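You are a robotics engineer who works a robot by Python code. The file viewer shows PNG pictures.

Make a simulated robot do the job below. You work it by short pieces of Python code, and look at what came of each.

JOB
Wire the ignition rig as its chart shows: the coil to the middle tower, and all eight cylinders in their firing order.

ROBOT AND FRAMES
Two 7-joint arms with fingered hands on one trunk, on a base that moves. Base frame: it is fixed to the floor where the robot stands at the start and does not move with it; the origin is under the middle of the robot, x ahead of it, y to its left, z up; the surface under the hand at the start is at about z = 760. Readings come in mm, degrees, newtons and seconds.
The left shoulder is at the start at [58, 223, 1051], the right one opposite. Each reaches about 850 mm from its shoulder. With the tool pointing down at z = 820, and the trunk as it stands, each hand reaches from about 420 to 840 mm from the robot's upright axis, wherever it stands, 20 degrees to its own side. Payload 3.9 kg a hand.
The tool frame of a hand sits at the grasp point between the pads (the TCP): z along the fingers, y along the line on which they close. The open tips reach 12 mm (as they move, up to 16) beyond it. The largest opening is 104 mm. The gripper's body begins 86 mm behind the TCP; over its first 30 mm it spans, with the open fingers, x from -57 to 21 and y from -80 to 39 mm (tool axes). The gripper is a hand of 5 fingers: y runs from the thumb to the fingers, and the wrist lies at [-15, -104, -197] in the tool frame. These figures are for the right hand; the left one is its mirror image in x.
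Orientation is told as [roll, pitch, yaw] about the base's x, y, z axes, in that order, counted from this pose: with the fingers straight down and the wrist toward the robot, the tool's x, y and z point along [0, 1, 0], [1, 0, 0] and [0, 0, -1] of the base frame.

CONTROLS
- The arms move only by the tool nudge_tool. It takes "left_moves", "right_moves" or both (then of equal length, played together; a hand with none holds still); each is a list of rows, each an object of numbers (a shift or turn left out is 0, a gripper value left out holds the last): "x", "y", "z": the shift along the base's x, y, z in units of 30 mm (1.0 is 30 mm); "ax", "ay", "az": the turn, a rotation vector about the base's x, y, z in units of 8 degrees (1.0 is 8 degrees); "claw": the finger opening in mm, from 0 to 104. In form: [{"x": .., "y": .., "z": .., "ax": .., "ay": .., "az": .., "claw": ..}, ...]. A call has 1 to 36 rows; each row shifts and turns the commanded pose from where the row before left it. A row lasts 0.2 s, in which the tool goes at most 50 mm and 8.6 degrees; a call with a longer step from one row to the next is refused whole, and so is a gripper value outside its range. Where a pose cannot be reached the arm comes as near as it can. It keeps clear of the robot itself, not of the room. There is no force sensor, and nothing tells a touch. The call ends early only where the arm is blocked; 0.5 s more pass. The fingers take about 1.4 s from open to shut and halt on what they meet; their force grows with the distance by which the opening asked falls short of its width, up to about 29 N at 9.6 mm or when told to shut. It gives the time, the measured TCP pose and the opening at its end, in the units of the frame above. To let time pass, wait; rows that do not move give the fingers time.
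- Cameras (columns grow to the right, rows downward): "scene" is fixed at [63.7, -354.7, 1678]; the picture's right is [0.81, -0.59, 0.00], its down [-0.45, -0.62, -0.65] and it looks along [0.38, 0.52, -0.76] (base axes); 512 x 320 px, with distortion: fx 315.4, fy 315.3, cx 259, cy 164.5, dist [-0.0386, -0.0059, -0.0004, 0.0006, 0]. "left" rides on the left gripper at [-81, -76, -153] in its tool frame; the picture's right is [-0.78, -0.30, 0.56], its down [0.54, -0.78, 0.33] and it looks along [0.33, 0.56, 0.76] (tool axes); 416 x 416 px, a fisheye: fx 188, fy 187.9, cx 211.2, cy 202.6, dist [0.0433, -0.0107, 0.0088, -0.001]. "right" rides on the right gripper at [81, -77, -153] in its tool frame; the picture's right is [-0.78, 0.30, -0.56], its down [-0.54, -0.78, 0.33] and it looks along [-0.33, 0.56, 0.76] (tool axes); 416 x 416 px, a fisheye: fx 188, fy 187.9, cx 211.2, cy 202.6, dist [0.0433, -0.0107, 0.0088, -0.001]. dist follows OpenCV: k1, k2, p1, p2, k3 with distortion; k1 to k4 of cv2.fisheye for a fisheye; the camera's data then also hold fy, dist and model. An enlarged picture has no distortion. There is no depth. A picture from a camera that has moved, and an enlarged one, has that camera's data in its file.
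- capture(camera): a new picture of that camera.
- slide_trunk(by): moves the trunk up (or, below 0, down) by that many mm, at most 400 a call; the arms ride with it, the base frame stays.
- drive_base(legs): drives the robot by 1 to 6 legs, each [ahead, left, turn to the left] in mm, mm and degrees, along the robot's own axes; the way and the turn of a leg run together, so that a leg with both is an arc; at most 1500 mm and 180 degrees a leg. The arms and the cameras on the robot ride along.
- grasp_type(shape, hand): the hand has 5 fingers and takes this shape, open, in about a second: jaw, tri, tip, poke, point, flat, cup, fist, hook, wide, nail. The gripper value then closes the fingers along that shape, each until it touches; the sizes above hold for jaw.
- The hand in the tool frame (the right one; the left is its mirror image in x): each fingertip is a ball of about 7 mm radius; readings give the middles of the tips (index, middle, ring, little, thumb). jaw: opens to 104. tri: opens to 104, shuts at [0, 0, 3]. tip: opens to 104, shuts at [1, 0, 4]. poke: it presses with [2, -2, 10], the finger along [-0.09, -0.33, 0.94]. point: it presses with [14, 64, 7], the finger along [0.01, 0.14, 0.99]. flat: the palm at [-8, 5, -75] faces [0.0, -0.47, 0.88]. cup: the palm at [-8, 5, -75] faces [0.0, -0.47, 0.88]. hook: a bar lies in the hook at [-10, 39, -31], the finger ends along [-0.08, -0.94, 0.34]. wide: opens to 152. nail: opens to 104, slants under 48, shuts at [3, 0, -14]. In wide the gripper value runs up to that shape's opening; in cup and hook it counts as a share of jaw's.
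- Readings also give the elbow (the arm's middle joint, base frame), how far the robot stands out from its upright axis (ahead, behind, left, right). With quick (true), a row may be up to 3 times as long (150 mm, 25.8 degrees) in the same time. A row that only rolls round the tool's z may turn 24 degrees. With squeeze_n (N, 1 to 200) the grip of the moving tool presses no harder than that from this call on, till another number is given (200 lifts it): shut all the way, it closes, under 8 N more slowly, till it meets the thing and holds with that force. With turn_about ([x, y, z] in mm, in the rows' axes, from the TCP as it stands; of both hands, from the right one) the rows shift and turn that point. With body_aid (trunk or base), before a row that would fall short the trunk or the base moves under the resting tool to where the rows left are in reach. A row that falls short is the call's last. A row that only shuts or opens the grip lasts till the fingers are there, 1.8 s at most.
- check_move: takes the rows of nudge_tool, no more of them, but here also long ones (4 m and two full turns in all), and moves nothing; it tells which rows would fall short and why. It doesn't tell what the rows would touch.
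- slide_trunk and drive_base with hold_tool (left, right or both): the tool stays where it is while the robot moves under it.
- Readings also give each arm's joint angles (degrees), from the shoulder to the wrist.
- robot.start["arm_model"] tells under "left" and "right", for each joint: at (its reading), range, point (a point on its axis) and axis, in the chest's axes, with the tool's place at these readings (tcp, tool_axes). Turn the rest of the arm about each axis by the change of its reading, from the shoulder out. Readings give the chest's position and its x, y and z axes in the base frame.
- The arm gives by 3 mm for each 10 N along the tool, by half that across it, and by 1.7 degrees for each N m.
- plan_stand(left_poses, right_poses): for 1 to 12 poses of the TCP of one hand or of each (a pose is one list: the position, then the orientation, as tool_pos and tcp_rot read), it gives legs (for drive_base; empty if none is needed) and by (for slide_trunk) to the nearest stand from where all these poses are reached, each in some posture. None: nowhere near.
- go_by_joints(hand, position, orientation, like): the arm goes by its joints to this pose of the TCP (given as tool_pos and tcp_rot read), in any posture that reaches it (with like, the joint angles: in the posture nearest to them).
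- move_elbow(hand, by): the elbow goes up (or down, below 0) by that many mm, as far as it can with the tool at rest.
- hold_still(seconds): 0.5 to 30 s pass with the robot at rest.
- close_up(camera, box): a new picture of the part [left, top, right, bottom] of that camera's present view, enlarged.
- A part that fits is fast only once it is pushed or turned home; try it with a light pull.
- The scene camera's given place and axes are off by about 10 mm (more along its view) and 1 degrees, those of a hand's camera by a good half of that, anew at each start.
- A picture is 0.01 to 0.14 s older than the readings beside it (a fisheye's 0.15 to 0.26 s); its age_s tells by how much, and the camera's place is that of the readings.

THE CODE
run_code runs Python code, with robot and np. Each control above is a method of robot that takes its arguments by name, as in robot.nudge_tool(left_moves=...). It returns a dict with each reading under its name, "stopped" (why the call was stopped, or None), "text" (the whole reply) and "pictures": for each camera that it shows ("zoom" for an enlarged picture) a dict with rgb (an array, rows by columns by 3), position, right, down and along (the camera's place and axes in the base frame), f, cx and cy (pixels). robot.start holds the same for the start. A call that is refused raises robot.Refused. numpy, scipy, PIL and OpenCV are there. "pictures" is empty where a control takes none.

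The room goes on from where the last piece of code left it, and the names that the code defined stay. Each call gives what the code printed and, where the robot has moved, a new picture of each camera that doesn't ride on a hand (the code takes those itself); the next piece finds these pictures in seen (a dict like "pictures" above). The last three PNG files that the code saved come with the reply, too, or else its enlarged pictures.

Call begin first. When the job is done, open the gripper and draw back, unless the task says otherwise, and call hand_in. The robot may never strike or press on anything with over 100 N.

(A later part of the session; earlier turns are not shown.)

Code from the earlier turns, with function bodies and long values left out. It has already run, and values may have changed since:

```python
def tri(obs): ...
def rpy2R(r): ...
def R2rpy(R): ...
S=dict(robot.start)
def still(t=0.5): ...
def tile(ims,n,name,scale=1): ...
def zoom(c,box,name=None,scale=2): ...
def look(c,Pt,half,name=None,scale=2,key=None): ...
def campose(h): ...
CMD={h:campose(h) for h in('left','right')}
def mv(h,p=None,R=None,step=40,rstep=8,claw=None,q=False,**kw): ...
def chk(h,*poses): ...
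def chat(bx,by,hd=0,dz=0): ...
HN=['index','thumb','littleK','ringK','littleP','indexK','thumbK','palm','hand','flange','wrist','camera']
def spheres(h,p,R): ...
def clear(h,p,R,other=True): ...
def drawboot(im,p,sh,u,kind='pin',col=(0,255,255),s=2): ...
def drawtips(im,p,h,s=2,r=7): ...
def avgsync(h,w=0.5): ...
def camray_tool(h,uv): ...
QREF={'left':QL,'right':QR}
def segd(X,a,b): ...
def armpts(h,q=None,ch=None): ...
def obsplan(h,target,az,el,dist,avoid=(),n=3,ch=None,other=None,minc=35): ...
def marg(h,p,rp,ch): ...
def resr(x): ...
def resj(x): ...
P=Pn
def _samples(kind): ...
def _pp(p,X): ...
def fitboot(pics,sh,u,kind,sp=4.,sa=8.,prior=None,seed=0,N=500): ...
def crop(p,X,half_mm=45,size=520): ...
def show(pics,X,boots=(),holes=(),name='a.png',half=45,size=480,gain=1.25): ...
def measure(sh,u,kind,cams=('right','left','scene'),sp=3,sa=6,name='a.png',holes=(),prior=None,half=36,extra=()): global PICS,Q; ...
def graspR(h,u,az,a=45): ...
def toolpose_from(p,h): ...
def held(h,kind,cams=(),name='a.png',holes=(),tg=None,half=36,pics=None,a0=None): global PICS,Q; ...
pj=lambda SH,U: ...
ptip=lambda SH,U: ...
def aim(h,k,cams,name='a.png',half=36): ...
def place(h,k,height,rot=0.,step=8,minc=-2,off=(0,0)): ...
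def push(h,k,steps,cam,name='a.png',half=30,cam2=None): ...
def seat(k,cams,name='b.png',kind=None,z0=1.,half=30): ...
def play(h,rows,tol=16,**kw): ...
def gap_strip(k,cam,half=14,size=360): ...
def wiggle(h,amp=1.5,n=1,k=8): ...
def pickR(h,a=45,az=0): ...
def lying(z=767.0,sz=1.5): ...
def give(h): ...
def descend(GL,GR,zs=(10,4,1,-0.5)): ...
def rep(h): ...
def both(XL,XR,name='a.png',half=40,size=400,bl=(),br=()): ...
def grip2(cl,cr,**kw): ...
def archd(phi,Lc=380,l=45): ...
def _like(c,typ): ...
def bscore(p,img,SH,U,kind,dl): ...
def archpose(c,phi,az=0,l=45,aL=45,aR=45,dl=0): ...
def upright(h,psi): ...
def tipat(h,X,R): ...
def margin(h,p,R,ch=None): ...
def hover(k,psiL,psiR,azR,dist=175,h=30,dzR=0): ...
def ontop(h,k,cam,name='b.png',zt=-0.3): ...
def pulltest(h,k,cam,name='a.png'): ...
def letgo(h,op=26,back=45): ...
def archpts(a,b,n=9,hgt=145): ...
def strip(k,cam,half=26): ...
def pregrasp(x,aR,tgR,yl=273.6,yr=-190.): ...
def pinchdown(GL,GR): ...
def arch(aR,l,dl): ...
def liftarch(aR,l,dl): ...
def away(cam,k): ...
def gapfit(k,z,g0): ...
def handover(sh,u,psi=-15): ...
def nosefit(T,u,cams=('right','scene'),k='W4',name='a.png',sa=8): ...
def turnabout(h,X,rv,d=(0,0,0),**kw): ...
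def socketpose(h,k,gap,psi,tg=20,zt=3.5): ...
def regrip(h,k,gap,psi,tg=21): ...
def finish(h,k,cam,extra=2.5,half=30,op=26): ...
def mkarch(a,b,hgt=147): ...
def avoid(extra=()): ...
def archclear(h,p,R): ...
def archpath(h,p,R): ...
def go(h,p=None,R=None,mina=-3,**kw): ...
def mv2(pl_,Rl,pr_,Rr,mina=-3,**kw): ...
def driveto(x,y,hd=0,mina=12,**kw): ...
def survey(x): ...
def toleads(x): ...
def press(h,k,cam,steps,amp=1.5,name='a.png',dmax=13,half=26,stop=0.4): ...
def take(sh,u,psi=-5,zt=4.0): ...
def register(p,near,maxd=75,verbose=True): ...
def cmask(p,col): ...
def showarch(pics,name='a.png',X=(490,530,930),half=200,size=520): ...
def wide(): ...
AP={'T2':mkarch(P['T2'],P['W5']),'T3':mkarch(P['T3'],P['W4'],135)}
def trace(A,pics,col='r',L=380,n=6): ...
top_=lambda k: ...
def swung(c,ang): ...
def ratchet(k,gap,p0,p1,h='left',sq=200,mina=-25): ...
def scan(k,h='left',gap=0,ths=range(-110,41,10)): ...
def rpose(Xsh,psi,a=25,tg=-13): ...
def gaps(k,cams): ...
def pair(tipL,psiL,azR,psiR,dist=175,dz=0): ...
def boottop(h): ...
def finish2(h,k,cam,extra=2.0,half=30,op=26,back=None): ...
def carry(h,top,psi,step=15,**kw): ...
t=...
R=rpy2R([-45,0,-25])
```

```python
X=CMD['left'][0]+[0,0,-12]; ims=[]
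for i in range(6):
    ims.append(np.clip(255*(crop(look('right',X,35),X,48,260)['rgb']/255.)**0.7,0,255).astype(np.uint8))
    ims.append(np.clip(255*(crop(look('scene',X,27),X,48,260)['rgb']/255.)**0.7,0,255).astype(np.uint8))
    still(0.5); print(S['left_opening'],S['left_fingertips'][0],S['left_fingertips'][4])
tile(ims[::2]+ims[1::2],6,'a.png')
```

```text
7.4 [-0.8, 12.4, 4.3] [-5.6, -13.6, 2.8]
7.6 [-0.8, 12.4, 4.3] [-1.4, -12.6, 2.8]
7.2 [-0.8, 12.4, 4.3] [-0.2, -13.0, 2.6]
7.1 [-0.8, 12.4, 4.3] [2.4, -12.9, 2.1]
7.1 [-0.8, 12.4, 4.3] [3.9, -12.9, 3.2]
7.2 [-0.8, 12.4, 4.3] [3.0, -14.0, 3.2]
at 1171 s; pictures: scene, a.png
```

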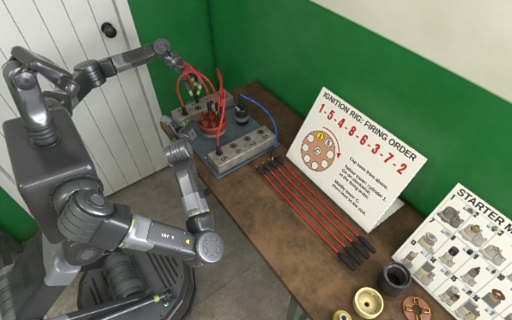

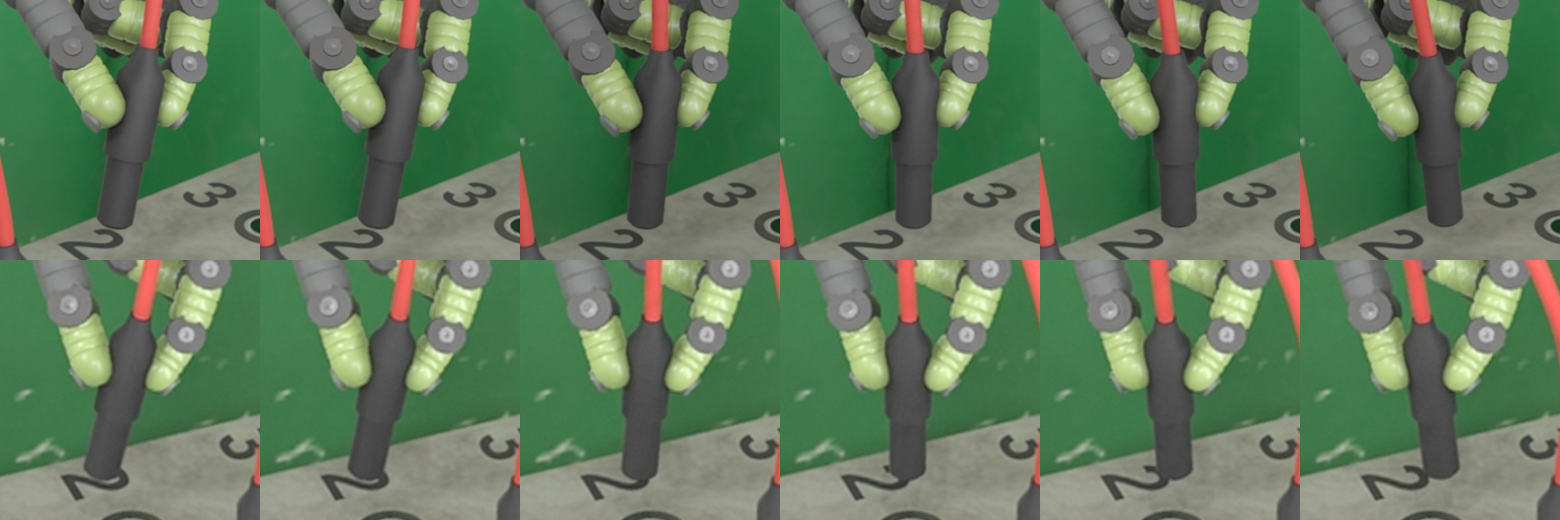

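```python
X=CMD['left'][0]+[0,0,-12]; ims=[]
for i in range(12):
    r=still(0.5); print(r.get('time'),S['left_opening'],S['left_fingertips'][0],S['left_fingertips'][4])
    ims.append(np.clip(255*(crop(look('scene',X,27),X,48,260)['rgb']/255.)**0.7,0,255).astype(np.uint8))
tile(ims,6,'a.png')
```

```text
1171.2 7.1 [-0.8, 12.4, 4.3] [1.2, -12.6, 2.8]
1171.9 7.2 [-0.8, 12.4, 4.3] [-2.1, -12.9, 3.1]
1172.4 7.7 [-0.8, 12.4, 4.3] [-2.1, -12.9, 3.1]
1172.9 7.7 [-0.8, 12.4, 4.3] [-2.1, -12.9, 3.1]
1173.4 7.7 [-0.8, 12.4, 4.3] [-2.1, -12.9, 3.1]
1173.9 7.7 [-0.8, 12.4, 4.3] [-1.5, -13.4, 2.3]
1174.5 7.7 [-0.8, 12.4, 4.3] [-1.5, -13.4, 2.3]
1175.0 7.7 [-0.8, 12.4, 4.3] [-1.5, -13.4, 2.3]
1175.5 7.7 [-0.8, 12.4, 4.3] [-1.5, -13.4, 2.3]
1176.0 7.7 [-0.8, 12.4, 4.3] [-1.5, -13.4, 2.3]
1176.6 7.7 [-0.8, 12.4, 4.3] [-1.5, -13.4, 2.3]
1177.1 7.7 [-0.8, 12.4, 4.3] [-1.5, -13.4, 2.3]
at 1177 s; pictures: scene, a.png
```

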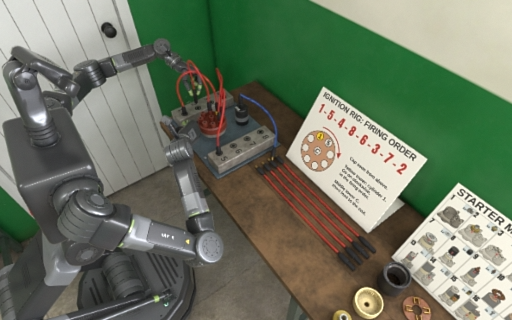

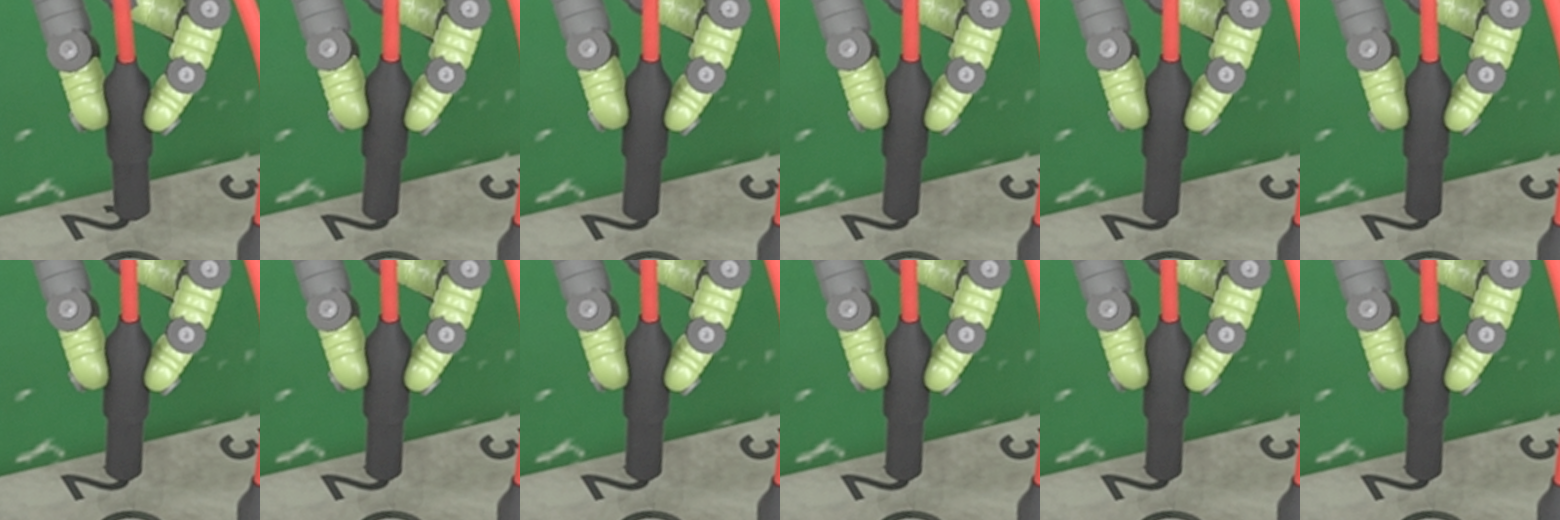

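```python
aim('left','W2',['right','scene'],half=48,name='b.png')
place('left','W2',6,rot=0.7,step=3); still(2); aim('left','W2',['right','scene'],half=42); print(S['left_opening'],S['left_fingertips'][4])
```

```text
reg right ['W2', 'W3'] [-1.9  2.1  0.3]
  reg scene ['W2'] [-0.1  0.  -0. ]
left held a=47.4 side=-1.6 grip=19.2 axis pt [-0.8  0.9  2.8] sh [482.3 681.2 861.9] u [-0.044, -0.029, -0.999] [22.8, 34.4, 22.3]
  tip-hole [ 1.7 12.5 19.6] tilt [-2.5 -1.7]
  reg right ['W2', 'W3'] [-1.8  2.3  0.5]
  reg scene ['W2'] [-0.1  0.  -0. ]
left held a=45.3 side=-0.3 grip=20.1 axis pt [0.3 0.4 1.7] sh [481.1 668.8 848.5] u [0.023, 0.019, -1.0] [20.3, 30.2, 11.4]
  tip-hole [2.4 1.4 6.3] tilt [1.3 1.1]
7.7 [-0.5, -12.5, 2.7]
at 1182 s; pictures: scene, b.png, a.png
```

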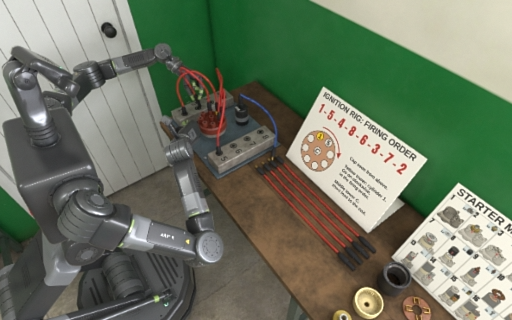

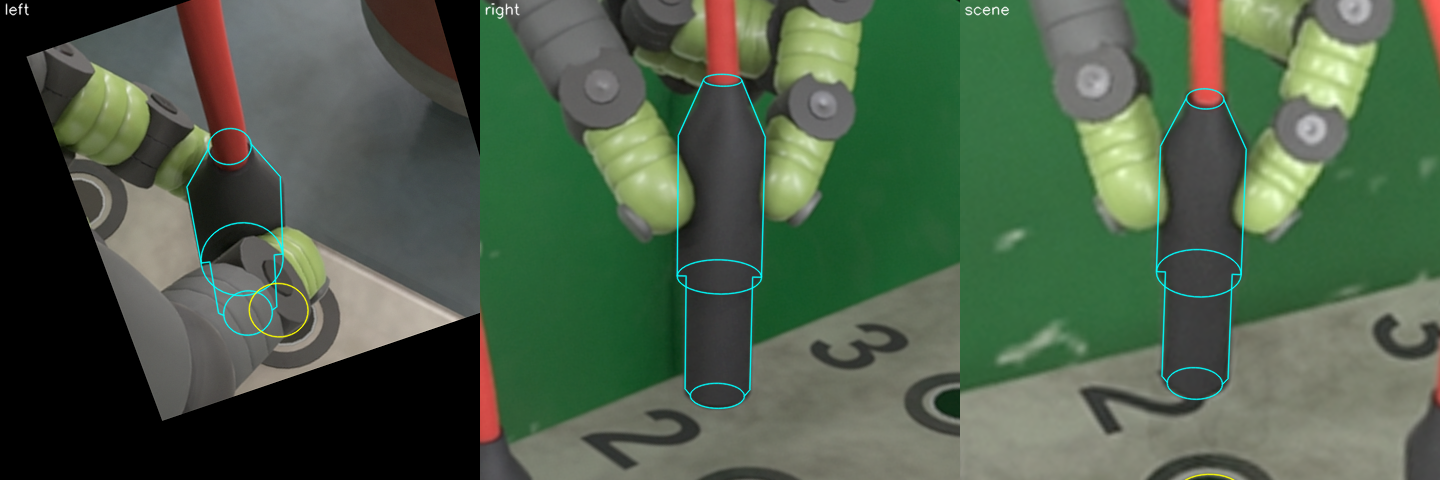

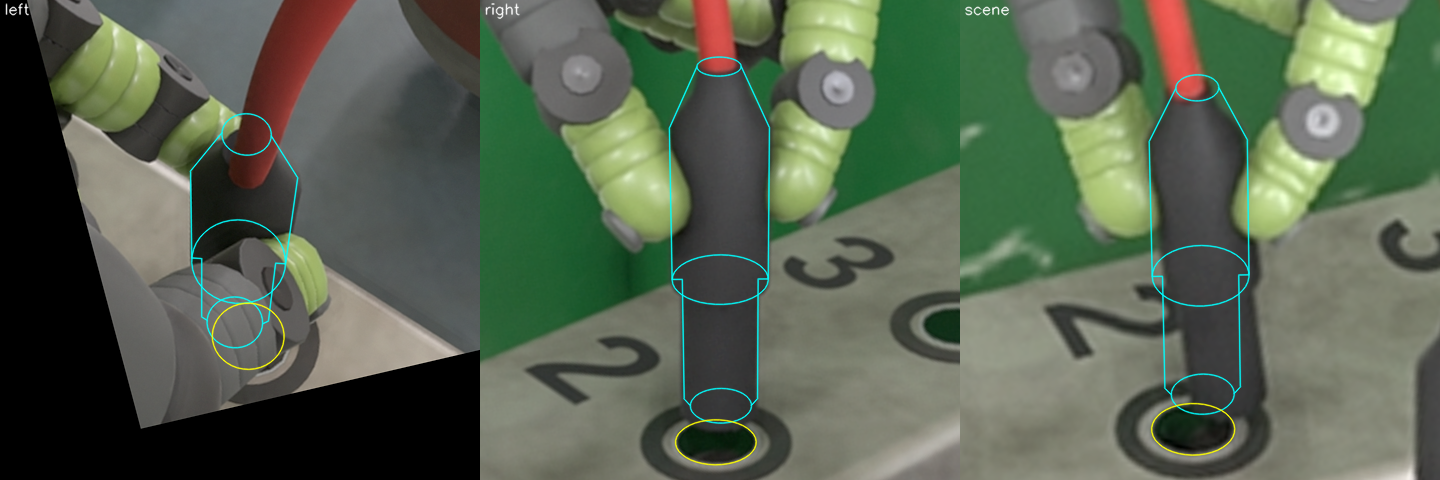

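```python
def settle(h,nmax=30,n=5):
    L=[]
    for i in range(nmax):
        still(0.5); L.append(S[h+'_fingertips'][4][0])
        if len(L)>=n and np.ptp(L[-n:])<0.9: break
    print('thumb x',L); return len(L)<nmax
settle('left'); aim('left','W2',['right','scene'],half=42); print(S['left_opening'])
```

```text
thumb x [-5.2, -3.4, -2.0, -0.9, 1.4, 1.4, 0.9, 0.9, 0.9]
  reg right ['W2', 'W3'] [-1.9  2.2  0.5]
  reg scene ['W2'] [-0.1 -0.  -0.1]
left held a=47.7 side=2.9 grip=20.9 axis pt [0.2 0.8 1.8] sh [482.2 667.3 847.8] u [0.055, -0.041, -0.998] [24.0, 33.4, 24.6]
  tip-hole [ 4.3 -1.8  5.6] tilt [ 3.1 -2.4]
7.1
at 1188 s; pictures: scene, a.png
```

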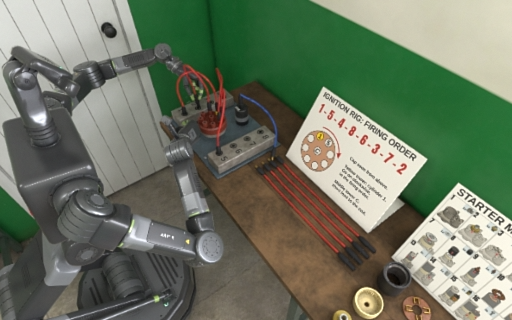

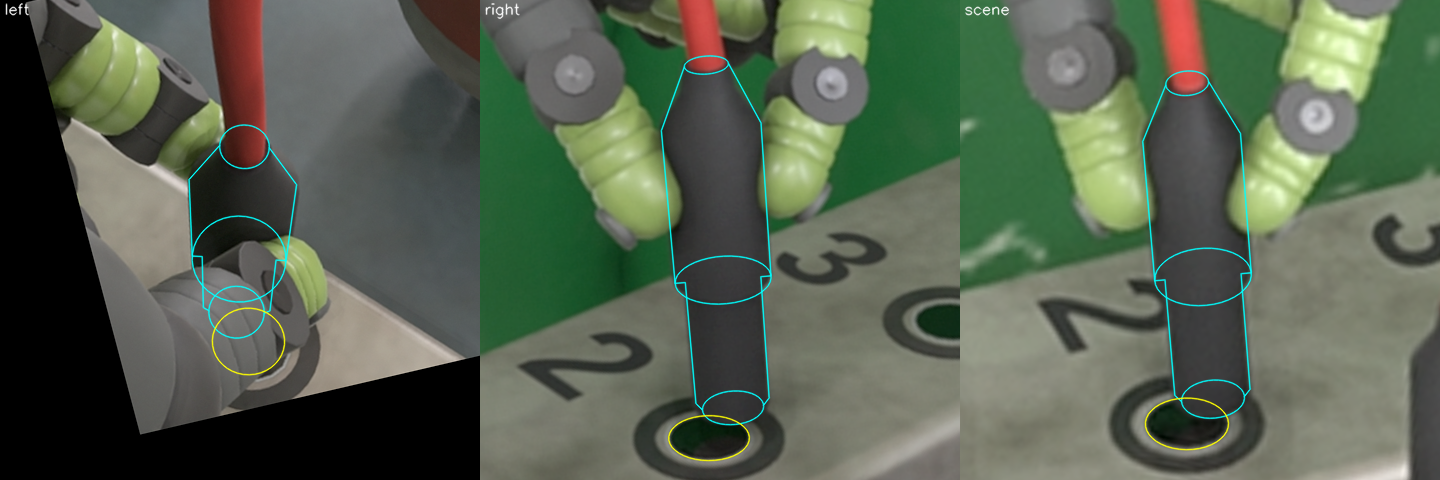

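```python
place('left','W2',2.5,rot=0.0,step=1.2,off=(0.8,0)); settle('left',n=3); aim('left','W2',['right','scene'],half=42); print(S['left_opening'])
```

```text
thumb x [-4.6, -4.6, -2.7, -2.1, -1.1, -1.1, -1.1]
  reg right ['W2', 'W3'] [-1.8  2.1  0.4]
  reg scene ['W2'] [-0.1  0.  -0. ]
left held a=49.8 side=-3.4 grip=21.8 axis pt [-0.2 -0.3  2.1] sh [475.8 669.5 845.7] u [-0.061, -0.027, -0.998] [19.0, 32.0, 25.5]
  tip-hole [-5.2  0.9  3.5] tilt [-3.5 -1.6]
7.1
at 1193 s; pictures: scene, a.png
```

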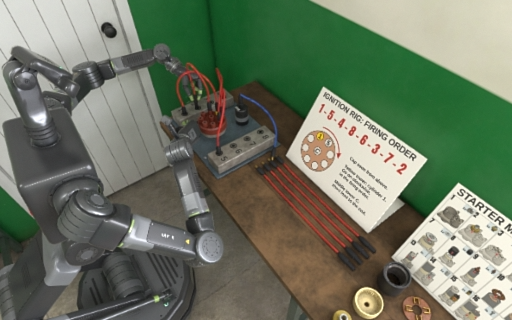

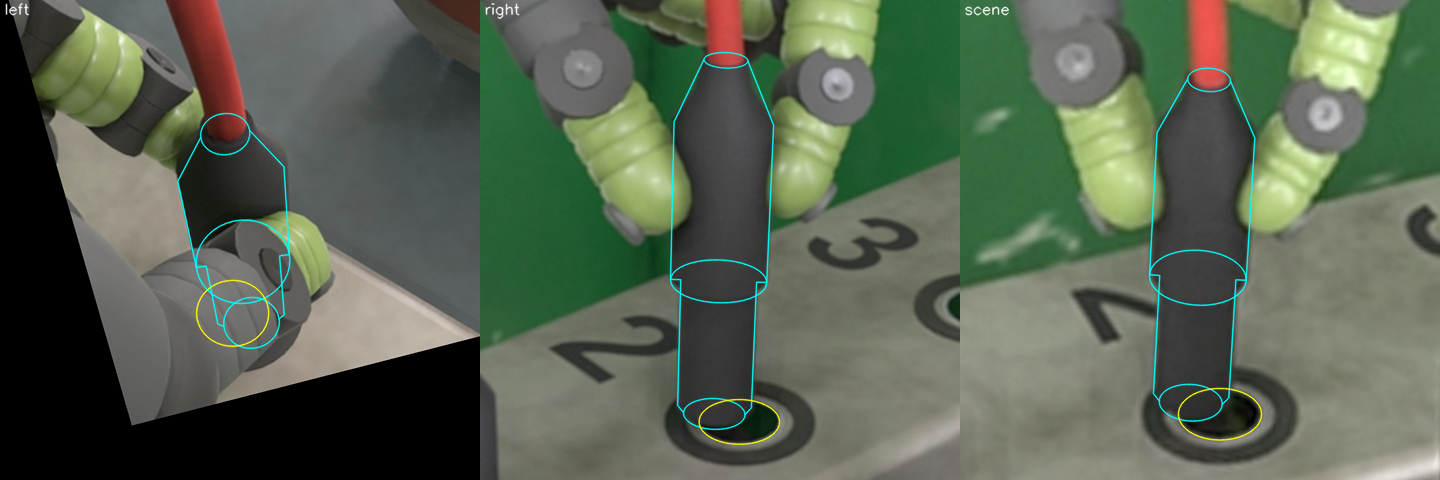

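```python
mv('left',CMD['left'][0]+[2.9,-0.5,-3.5],step=1.2,q=True); settle('left',n=3); aim('left','W2',['right','scene'],half=42); print(S['left_opening'],give('left'))
```

```text
thumb x [3.2, 3.2, 2.3, 2.3, -4.7, -6.3, -5.1, -0.9, 1.3, 2.9, 2.9, 2.9]
  reg right ['W2', 'W3'] [-1.8  2.   0.3]
  reg scene ['W2'] [-0.1  0.  -0. ]
left held a=49.6 side=1.9 grip=21.1 axis pt [0.3 0.5 1.7] sh [480.1 669.3 841.2] u [0.026, -0.064, -0.998] [25.3, 31.9, 25.1]
  tip-hole [ 1.4 -0.4 -1. ] tilt [ 1.5 -3.7]
7.0 [-0.7  3.5  0.5]
at 1200 s; pictures: scene, a.png
```

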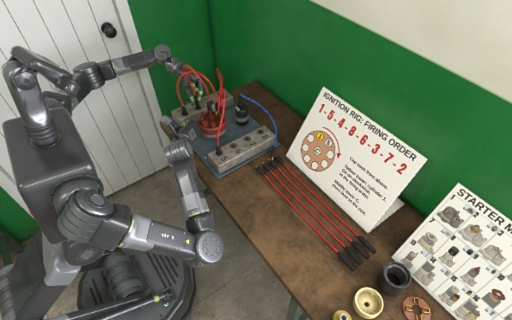

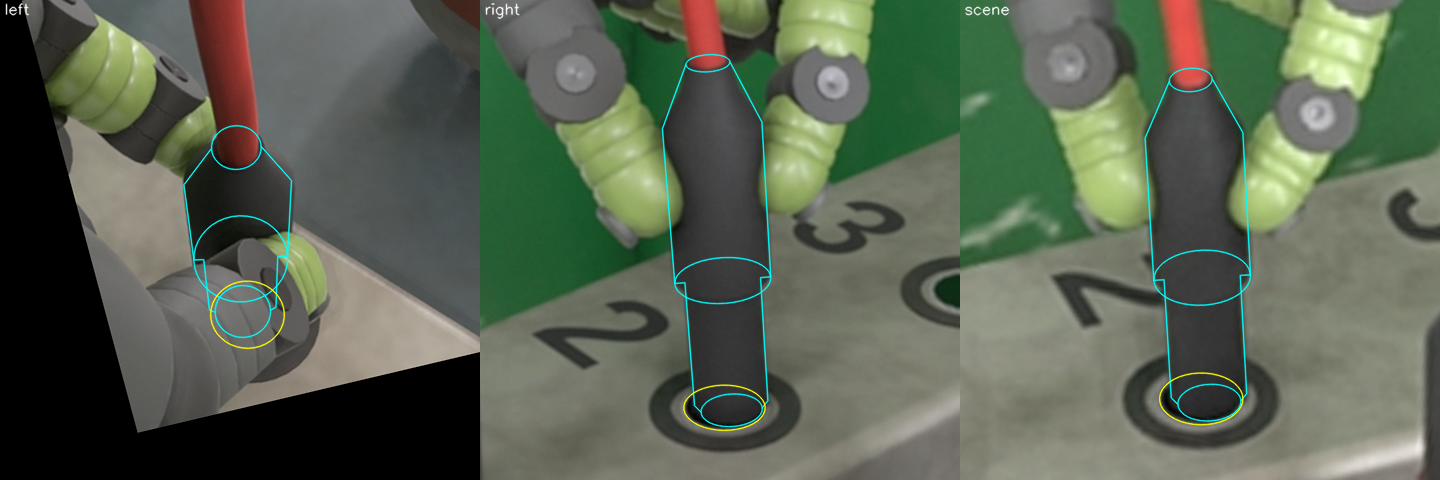

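```python
mv('left',CMD['left'][0]+[0,-1.2,-3],step=1.5,q=True); press('left','W2','right',[0,3,5],amp=0,stop=-9,half=36)
```

```text
cmd tip -4.0 give [0.  3.2 0.2] gap 25.2 tilt [ 0.2 -0.8] 20.1 open 7.1
  cmd tip -7.0 give [0.8 1.4 0.1] gap 19.6 tilt [-1.  -0.2] 20.2 open 7.0
  cmd tip -12.0 give [1.1 0.9 1.8] gap 17.2 tilt [-1.8  1.2] 20.8 open 7.1
at 1205 s; pictures: scene, a.png
```

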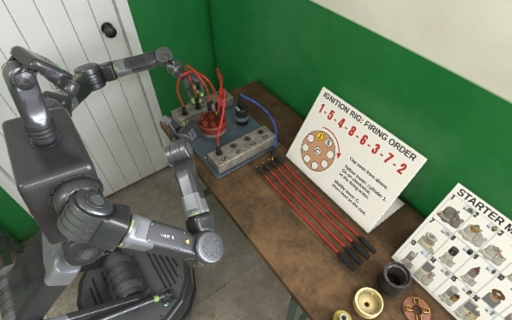

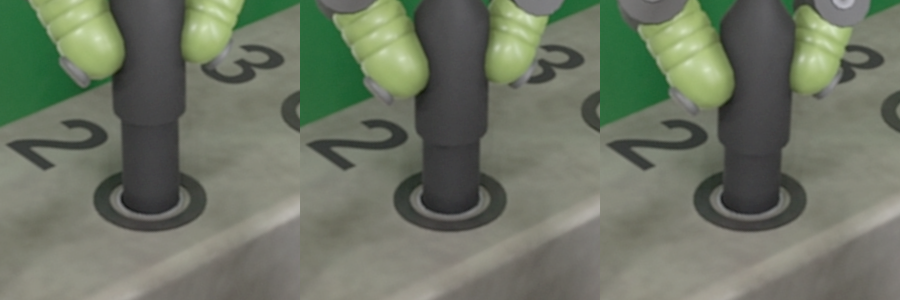

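```python
press('left','W2','right',[6,6,5,4,3,3],amp=1.2,stop=1.0,half=30,dmax=11)
pics=wide(); AP['T8']=trace(mkarch(P['T8'],P['W2'],hgt=160)+np.sin(np.linspace(0,np.pi,31))[:,None]*[-20,0,0],pics); AP['T1']=trace(AP['T1'],pics)
print(np.round(AP['T8'][::5]).tolist());print(np.round(AP['T1'][::5]).tolist()); showarch(pics,X=(460,600,950),half=170,name='b.png')
```

```text
cmd tip -18.0 give [1.2 1.8 1.3] gap 11.9 tilt [-1.8  0.8] 20.4 open 7.1
  cmd tip -24.0 give [0.7 0.7 5. ] gap 9.4 tilt [-1.5  0.6] 19.8 open 7.1
  cmd tip -29.0 give [1.  1.6 7.8] gap 7.9 tilt [-1.9  0.3] 18.9 open 7.9
  cmd tip -33.0 give [0.1 1.5 5.7] gap 2.4 tilt [-0.7  0.8] 18.3 open 8.2
  cmd tip -36.0 give [1.2 1.4 7.8] gap 0.1 tilt [-0.7  0.5] 18.4 open 8.2
[[487.0, 567.0, 912.0], [485.0, 558.0, 959.0], [473.0, 564.0, 1005.0], [464.0, 597.0, 1033.0], [459.0, 644.0, 1029.0], [460.0, 674.0, 996.0], [468.0, 676.0, 950.0], [475.0, 667.0, 904.0], [479.0, 668.0, 857.0]]
[[510.0, 544.0, 912.0], [507.0, 542.0, 960.0], [501.0, 563.0, 1002.0], [480.0, 596.0, 1029.0], [446.0, 627.0, 1027.0], [416.0, 645.0, 996.0], [403.0, 650.0, 951.0], [408.0, 656.0, 903.0], [415.0, 668.0, 857.0]]
at 1221 s; pictures: scene, a.png, b.png
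```

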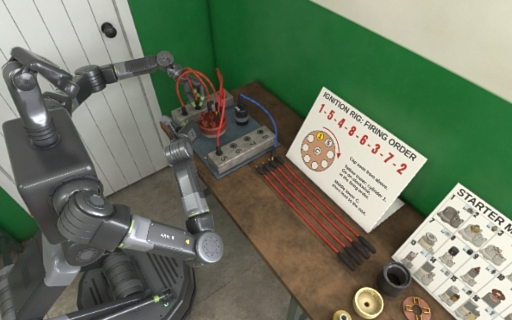

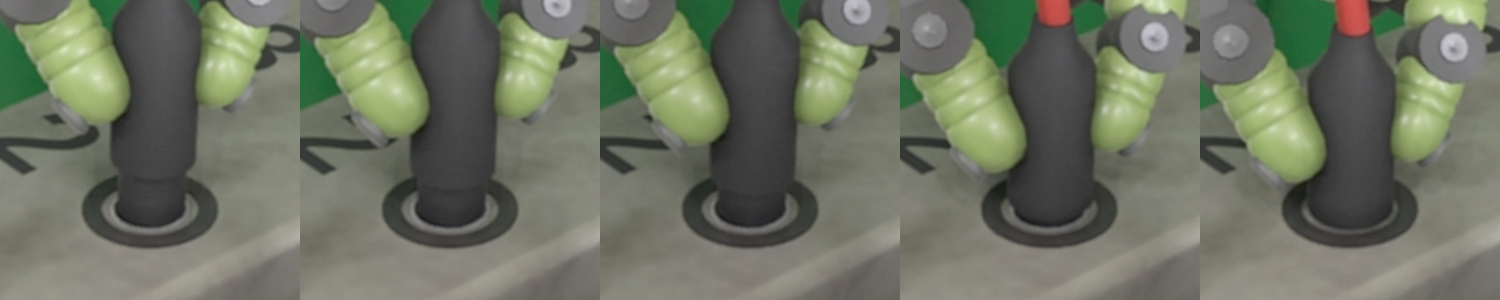

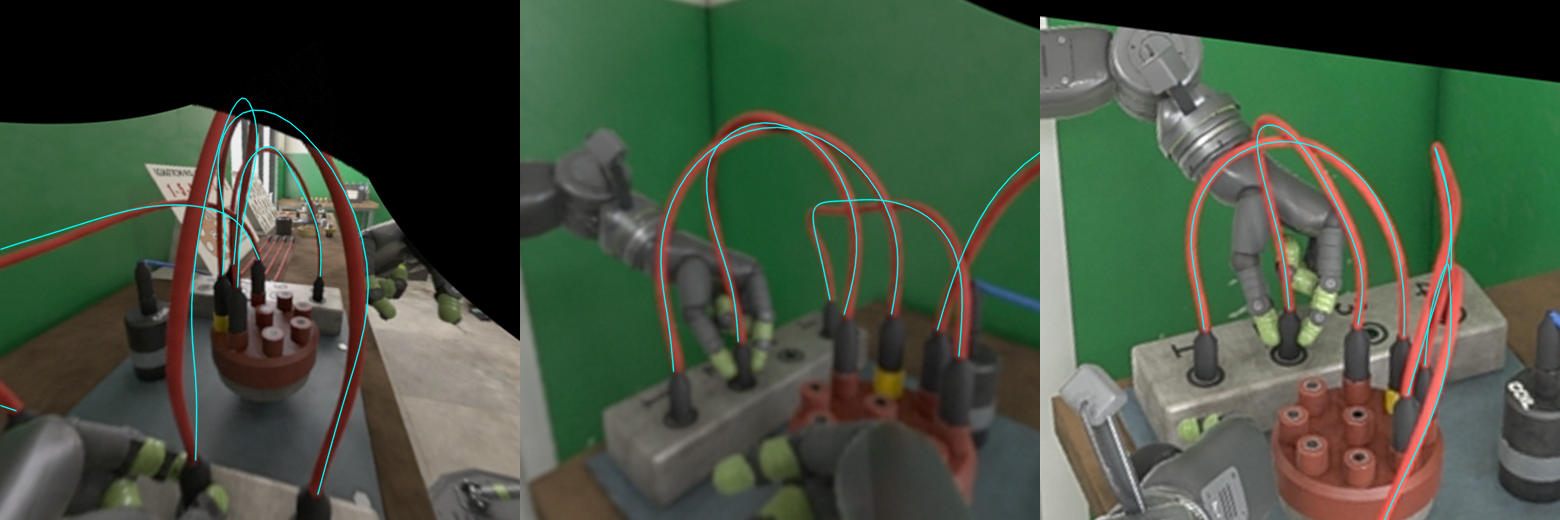

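```python
finish2('left','W2','right',op=34,back=[12,35,15])
gaps('W2',['right','scene']); gaps('T8',['right','scene'])
z=zoom('scene',[225,85,305,185],'b.png',2)
```

```text
cmd tip -38.0 give [0.1 1.7 8.4] gap -0.4 tilt [-0.3  1. ] 18.4 open 8.1
  cmd tip -29.1 give [-0.1  1.5  0.5] gap -0.4 tilt [0.2 0.4] 18.7 open 8.0
  cmd tip -25.6 give [-1.3  0.9 -1.4] gap -0.1 tilt [ 1.1 -0.5] 17.5 open 8.0
  cmd tip -28.1 give [-1.   1.3  0.8] gap 0.2 tilt [ 1.2 -0.1] 18.0 open 7.6
left open 36.4 [[0.3, 25.5, 4.5], [9.2, -4.1, -49.3], [0.5, -25.2, 2.4]]
W2 right [-0.2  0.1 -0.2] 23.2
W2 scene [-0.1  0.  -0.1] 23.5
T8 right [ 0.  -0.1  0. ] 36.9
T8 scene [ 0.  -0.2  1.1] 36.5
at 1229 s; pictures: scene, a.png, b.png
```

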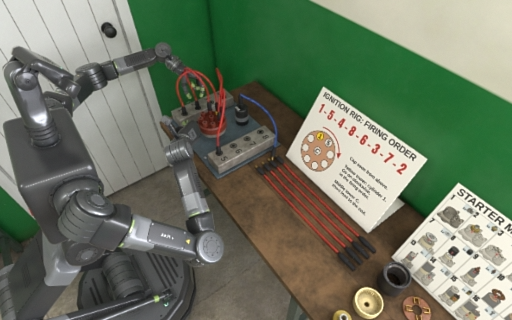

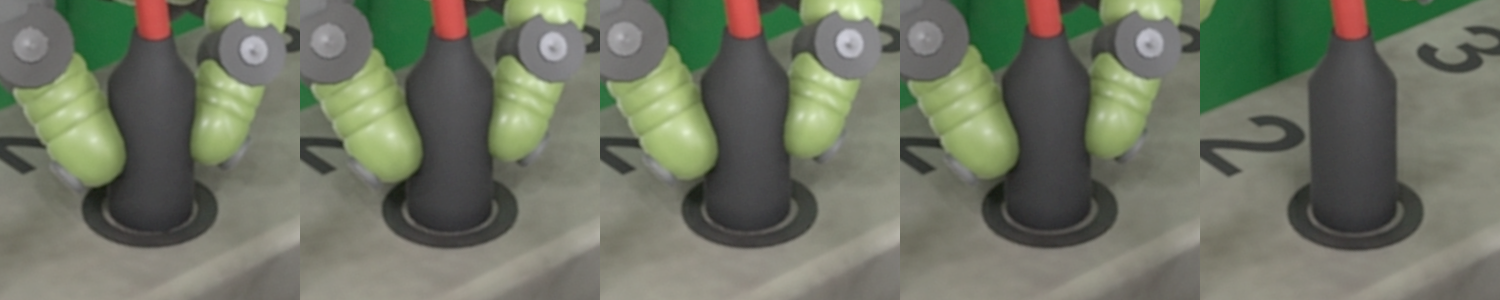

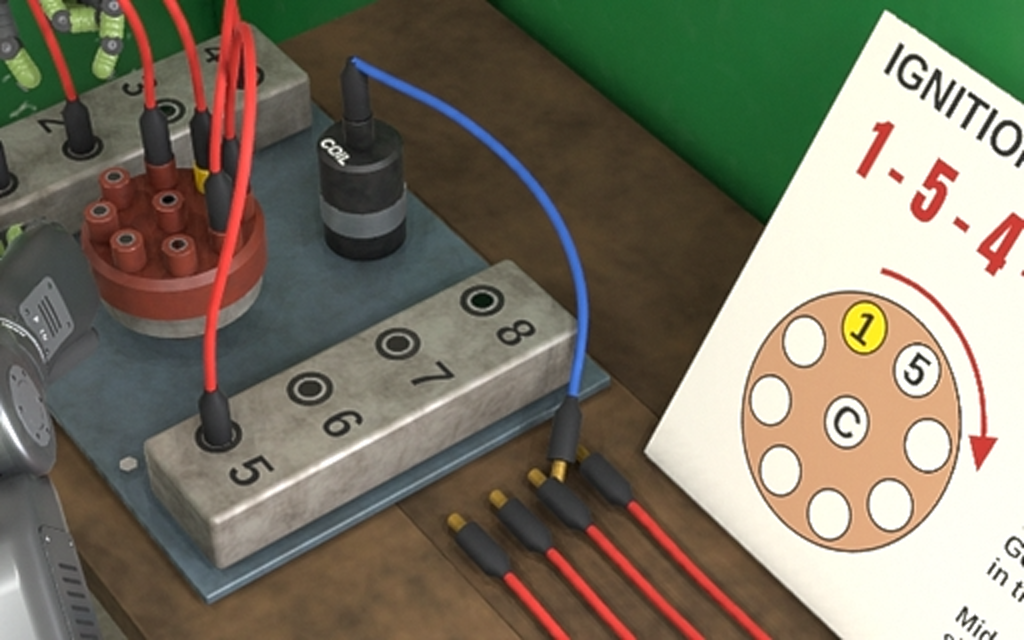

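```python
pics=wide()
for k in ('T2','T3'): AP[k]=trace(AP[k],pics); print(k,np.round(AP[k][::5]).tolist())
scan('C','right',ths=range(-30,51,10))
for th in(0,10,20,30):
    print('theta',th)
    for hd in(0,-20,-35):
        print('  hd',hd,[[margin('right',*socketpose('right','C',10,th-90,19),chat(bx,by,hd)) for by in(400,500,600,700)] for bx in(-100,-30)])
print(QREF)
```

```text
T2 [[510.0, 512.0, 912.0], [493.0, 488.0, 947.0], [500.0, 480.0, 994.0], [493.0, 454.0, 1028.0], [473.0, 412.0, 1027.0], [451.0, 385.0, 996.0], [431.0, 380.0, 952.0], [419.0, 384.0, 905.0], [415.0, 388.0, 857.0]]
T3 [[487.0, 489.0, 912.0], [507.0, 502.0, 953.0], [532.0, 531.0, 976.0], [555.0, 572.0, 979.0], [572.0, 614.0, 968.0], [589.0, 659.0, 960.0], [605.0, 690.0, 942.0], [612.0, 685.0, 899.0], [607.0, 668.0, 857.0]]
C right -30 [(-32, 'flange', 'T1'), (-26, 'flange', 'T1')] (9, 'thumb', 'bootT8') (5, 'littleK', 'cap')
C right -20 [(-12, 'flange', 'T1'), (-5, 'flange', 'T1')] (9, 'thumb', 'bootT8') (5, 'littleK', 'cap')
C right -10 [(5, 'camera', 'T1'), (14, 'thumb', 'T8')] (10, 'thumb', 'bootT8') (5, 'littleK', 'cap')
C right 0 [(16, 'camera', 'T1'), (15, 'thumb', 'T8')] (11, 'index', 'bootT3') (5, 'littleK', 'cap')
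C right 10 [(23, 'index', 'T3'), (16, 'index', 'T3')] (10, 'index', 'bootT3') (5, 'littleK', 'cap')
C right 20 [(23, 'index', 'T3'), (15, 'index', 'T3')] (9, 'index', 'bootT3') (5, 'littleK', 'cap')
C right 30 [(17, 'indexK', 'T3'), (14, 'index', 'T3')] (9, 'index', 'bootT3') (5, 'littleK', 'cap')
C right 40 [(10, 'indexK', 'T3'), (11, 'indexK', 'T2')] (10, 'index', 'bootT3') (5, 'littleK', 'cap')
C right 50 [(4, 'indexK', 'T3'), (3, 'indexK', 'T2')] (11, 'index', 'bootT2') (5, 'littleK', 'cap')
theta 0
  hd 0 [[-66, 10, 18, 17], [-57, 8, 18, 16]]
  hd -20 [[-337, -125, 6, 21], [-285, -86, 7, 22]]
  hd -35 [[-497, -316, -122, 5], [-431, -247, -57, 10]]
theta 10
  hd 0 [[0, 16, 20, 19], [-9, 13, 19, 14]]
  hd -20 [[-271, -50, 11, 27], [-226, -29, 12, 25]]
  hd -35 [[-437, -247, -45, 11], [-378, -185, 0, 15]]
theta 20
  hd 0 [[6, 21, 23, 23], [4, 18, 20, 10]]
  hd -20 [[-198, 2, 17, 30], [-161, 3, 18, 26]]
  hd -35 [[-374, -176, 2, 16], [-319, -118, 6, 22]]
theta 30
  hd 0 [[12, 27, 27, 19], [9, 24, 15, 7]]
  hd -20 [[-122, 7, 23, 24], [-93, 8, 25, 23]]
  hd -35 [[-309, -104, 8, 22], [-256, -49, 12, 24]]
{'left': [110, 70, -60, 100, 75, -80, 40], 'right': [92, 58, -54, 114, -102, 82, -120]}
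at 1229 s; pictures: 3102_zoom.png
```

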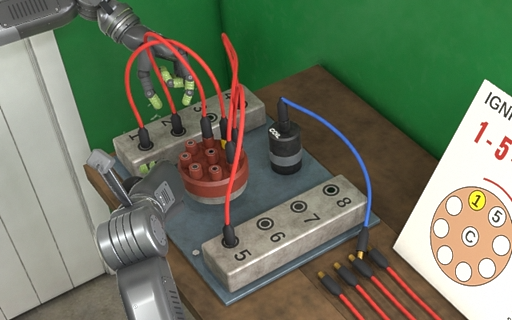

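```python
from scipy.interpolate import CubicSpline
def spl(pts,n=41):
    A=np.array(pts,float); s=np.r_[0,np.cumsum(np.linalg.norm(np.diff(A,axis=0),axis=1))]; return CubicSpline(s/s[-1],A)(np.linspace(0,1,n))
AP['T2']=spl([[510,512,912],[510,502,958],[506,487,1001],[493,454,1030],[473,412,1027],[451,385,996],[431,380,952],[419,384,905],[415,388,857]])
go('left',[470,770,910],rpy2R([-45,0,-10]),step=25,q=True)
go('right',[320,440,930],rpy2R([60,0,12]),step=25,q=True); go('right',[320,270,960],rpy2R([50,0,20]),step=30,q=True)
go('right',[450,200,940],rpy2R([35,0,0]),step=30,q=True); go('right',[560,255,880],rpy2R([30,0,-20]),step=30); still(0.5)
X=[595,305,775]; Q=show([look('right',X,40),look('scene',X,27)],X,half=70,size=640)
print(S['stands out'])
```

```text
[700.0, 424.0, 589.0, 502.0]
at 1237 s; pictures: scene, a.png
```

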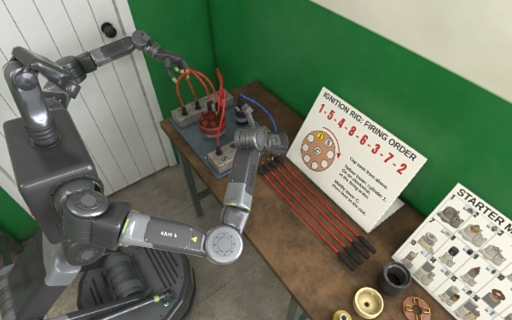

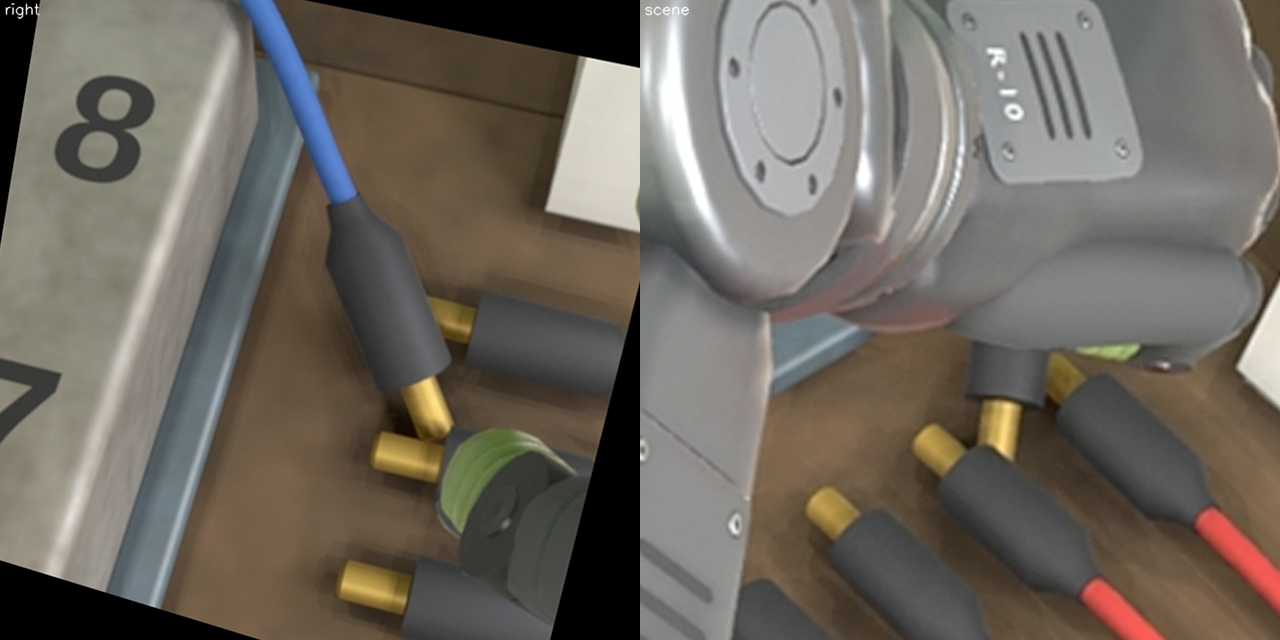

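```python
zr=look('right',X,40); zs=z
a_,e0=tri([(Q[0],(343,200)),(zs,(573/2,397/2))]); b_,e1=tri([(Q[0],(437,432)),(zs,(557/2,478/2))]); print(a_,e0,b_,e1,np.linalg.norm(b_-a_))
u=(b_-a_)/np.linalg.norm(b_-a_); sh,u,sc=fitboot([zr,zs],a_+41.5*u,u,'pin',2,4); print(sh,u,sc,'az',np.degrees(np.arctan2(u[1],u[0])),'dip',np.degrees(np.arcsin(-u[2])))
show([zr,zs],sh-10*u,[(sh,u,'pin')],half=50)
az=np.degrees(np.arctan2(u[1],u[0]))+90
for a in(45,52):
  for daz in(0,):
    Rg=graspR('right',u,az+daz,a); pg=sh-19*u-Rg@[0,0,3.8]; print(a,pg.round(1),R2rpy(Rg),clear('right',pg,Rg)[:3],margin('right',pg,Rg),[margin('right',pg,Rg,chat(*b)) for b in((-30,426),(-30,500),(-60,350))],chk('right',(pg-40*Rg[:,2],Rg),(pg,Rg))[:80])
    for n,x in zip(HN,spheres('right',pg,Rg)[0]): print('   ',n,x.round())
```

```text
[616.1 305.4 791.7] [0.057471951518775446, 0.05747195151876439] [579.2 274.1 769.4] [1.0047847540783001, 1.004784754078267] 53.27493880965939
[588.5 282.5 773.8] [-0.6 -0.5 -0.6] [36.8, 13.5] az -138.00238834352658 dip 37.56690827362654
45 [600.1 292.9 789.1] [ -7.4   0.  -48. ] [(9, 'thumbK', 'bankR'), (18, 'index', 'table'), (29, 'index', 'chart')] 25 [25, 27, 18] every row is in reach
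    index [611. 281. 786.]
    thumb [589. 305. 786.]
    littleK [581. 255. 828.]
    ringK [592. 265. 817.]
    littleP [592. 245. 839.]
    indexK [628. 271. 834.]
    thumbK [578. 327. 834.]
    palm [600. 282. 869.]
    hand [585. 309. 900.]
    flange [562. 340. 930.]
    wrist [538. 377. 986.]
    camera [624. 416. 930.]
52 [600.4 293.3 789. ] [-14.4   0.  -48. ] [(6, 'thumbK', 'bankR'), (18, 'index', 'table'), (27, 'indexK', 'chart')] 14 [22, 24, 10] every row is in reach
    index [611. 281. 786.]
    thumb [589. 305. 786.]
    littleK [585. 259. 832.]
    ringK [595. 268. 819.]
    littleP [597. 250. 844.]
    indexK [632. 275. 833.]
    thumbK [582. 330. 833.]
    palm [608. 289. 869.]
    hand [595. 318. 899.]
    flange [575. 351. 928.]
    wrist [557. 394. 984.]
    camera [636. 428. 917.]
at 1237 s; pictures: scene, a.png
```

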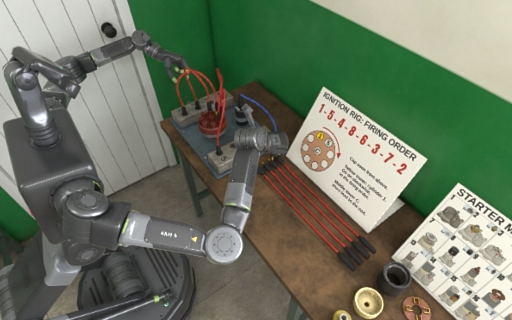

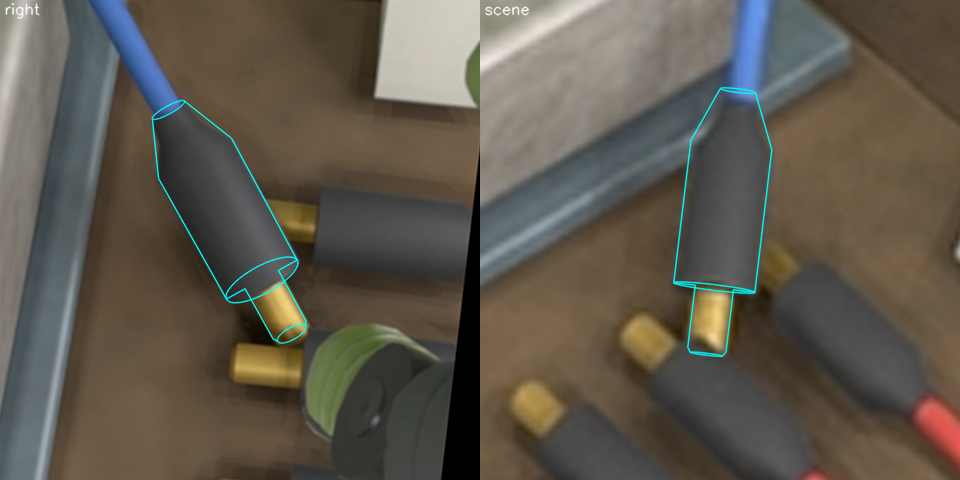

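```python
Rg=graspR('right',u,az,46); pg=sh-19*u-Rg@[0,0,3.8]
go('right',pg-45*Rg[:,2]+[0,0,30],Rg,step=20,claw=27,q=True); go('right',pg-30*Rg[:,2],step=12); still(0.5); avgsync('right',0.6)
sh0,u0=sh.copy(),u.copy()
zr2=look('right',sh-10*u,35); sh,u,sc=fitboot([zr2,zr,zs],sh,u,'pin',1.5,3); print(sh,u.round(3).tolist(),sc,'dip',np.degrees(np.arcsin(-u[2])))
show([zr2,zr,zs,look('scene',sh,27)],sh-10*u,[(sh,u,'pin')],half=50,size=400)
```

```text
[589.2 282.4 770.6] [-0.639, -0.557, -0.53] [12.8, 36.2, 9.8] dip 31.981099450599444
at 1241 s; pictures: scene, a.png
```

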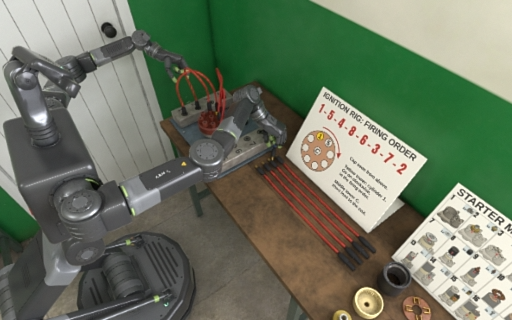

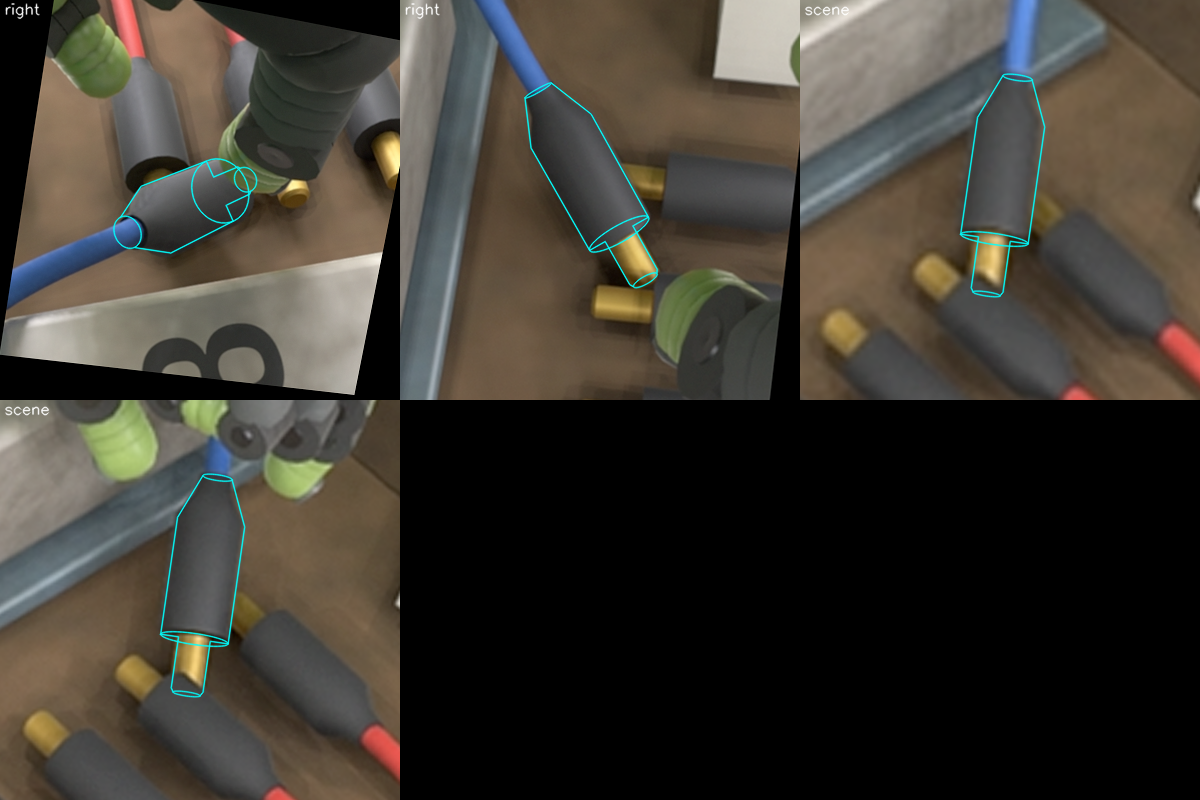

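```python
az=np.degrees(np.arctan2(u[1],u[0]))+90
Rg=graspR('right',u,az,48); pg=sh-20*u-Rg@[0,0,3.5]; print(pg,R2rpy(Rg),clear('right',pg,Rg)[:2],chk('right',(pg,Rg)))
go('right',pg-15*Rg[:,2],Rg,step=8,minc=0,q=True); go('right',pg,step=5,minc=0); still(0.5); print(give('right'),S['right_fingertips'][0],S['right_fingertips'][4])
zr3=look('right',sh-10*u,35); zs3=look('scene',sh,27); s2,u2,sc=fitboot([zr3,zs3],sh,u,'pin',1.0,2); print(s2,u2.round(3).tolist(),sc)
t,R=campose('right'); print('in tool',R.T@(s2-20*u2-t))
show([zr3,zs3],sh-10*u,[(s2,u2,'pin')],half=45,size=500)
```

```text
[602.7 294.2 784.6] [-16.    0.  -48.9] [(1, 'thumbK', 'bankR'), (13, 'index', 'table')] right hand would fall short: row 1 (row 1: the arm is stretched; short by 4.0 mm and 1.0 degrees; the last pose is in reach with the trunk moved by -100.0 mm; with body_aid the robot looks for a place from which the rows are in reach)
Traceback (most recent call last):
  File "code183", line 3, in <module>
    go('right',pg-15*Rg[:,2],Rg,step=8,minc=0,q=True); go('right',pg,step=5,minc=0); still(0.5); print(give('right'),S['right_fingertips'][0],S['right_fingertips'][4])
    ~~^^^^^^^^^^^^^^^^^^^^^^^^^^^^^^^^^^^^^^^^^^^^^^^
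  File "code104", line 21, in go
    return _go(h,p,R,**kw)
  File "code23", line 35, in go
    if 'every row' not in t: raise Exception(t)
                             ^^^^^^^^^^^^^^^^^^
Exception: right hand would fall short: row 1 (row 1: the arm is stretched; short by 5.0 mm and 2.0 degrees; the last pose is in reach with the trunk moved by -150.0 mm; with body_aid the robot looks for a place from which the rows are in reach)
at 1241 s; pictures: scene
```

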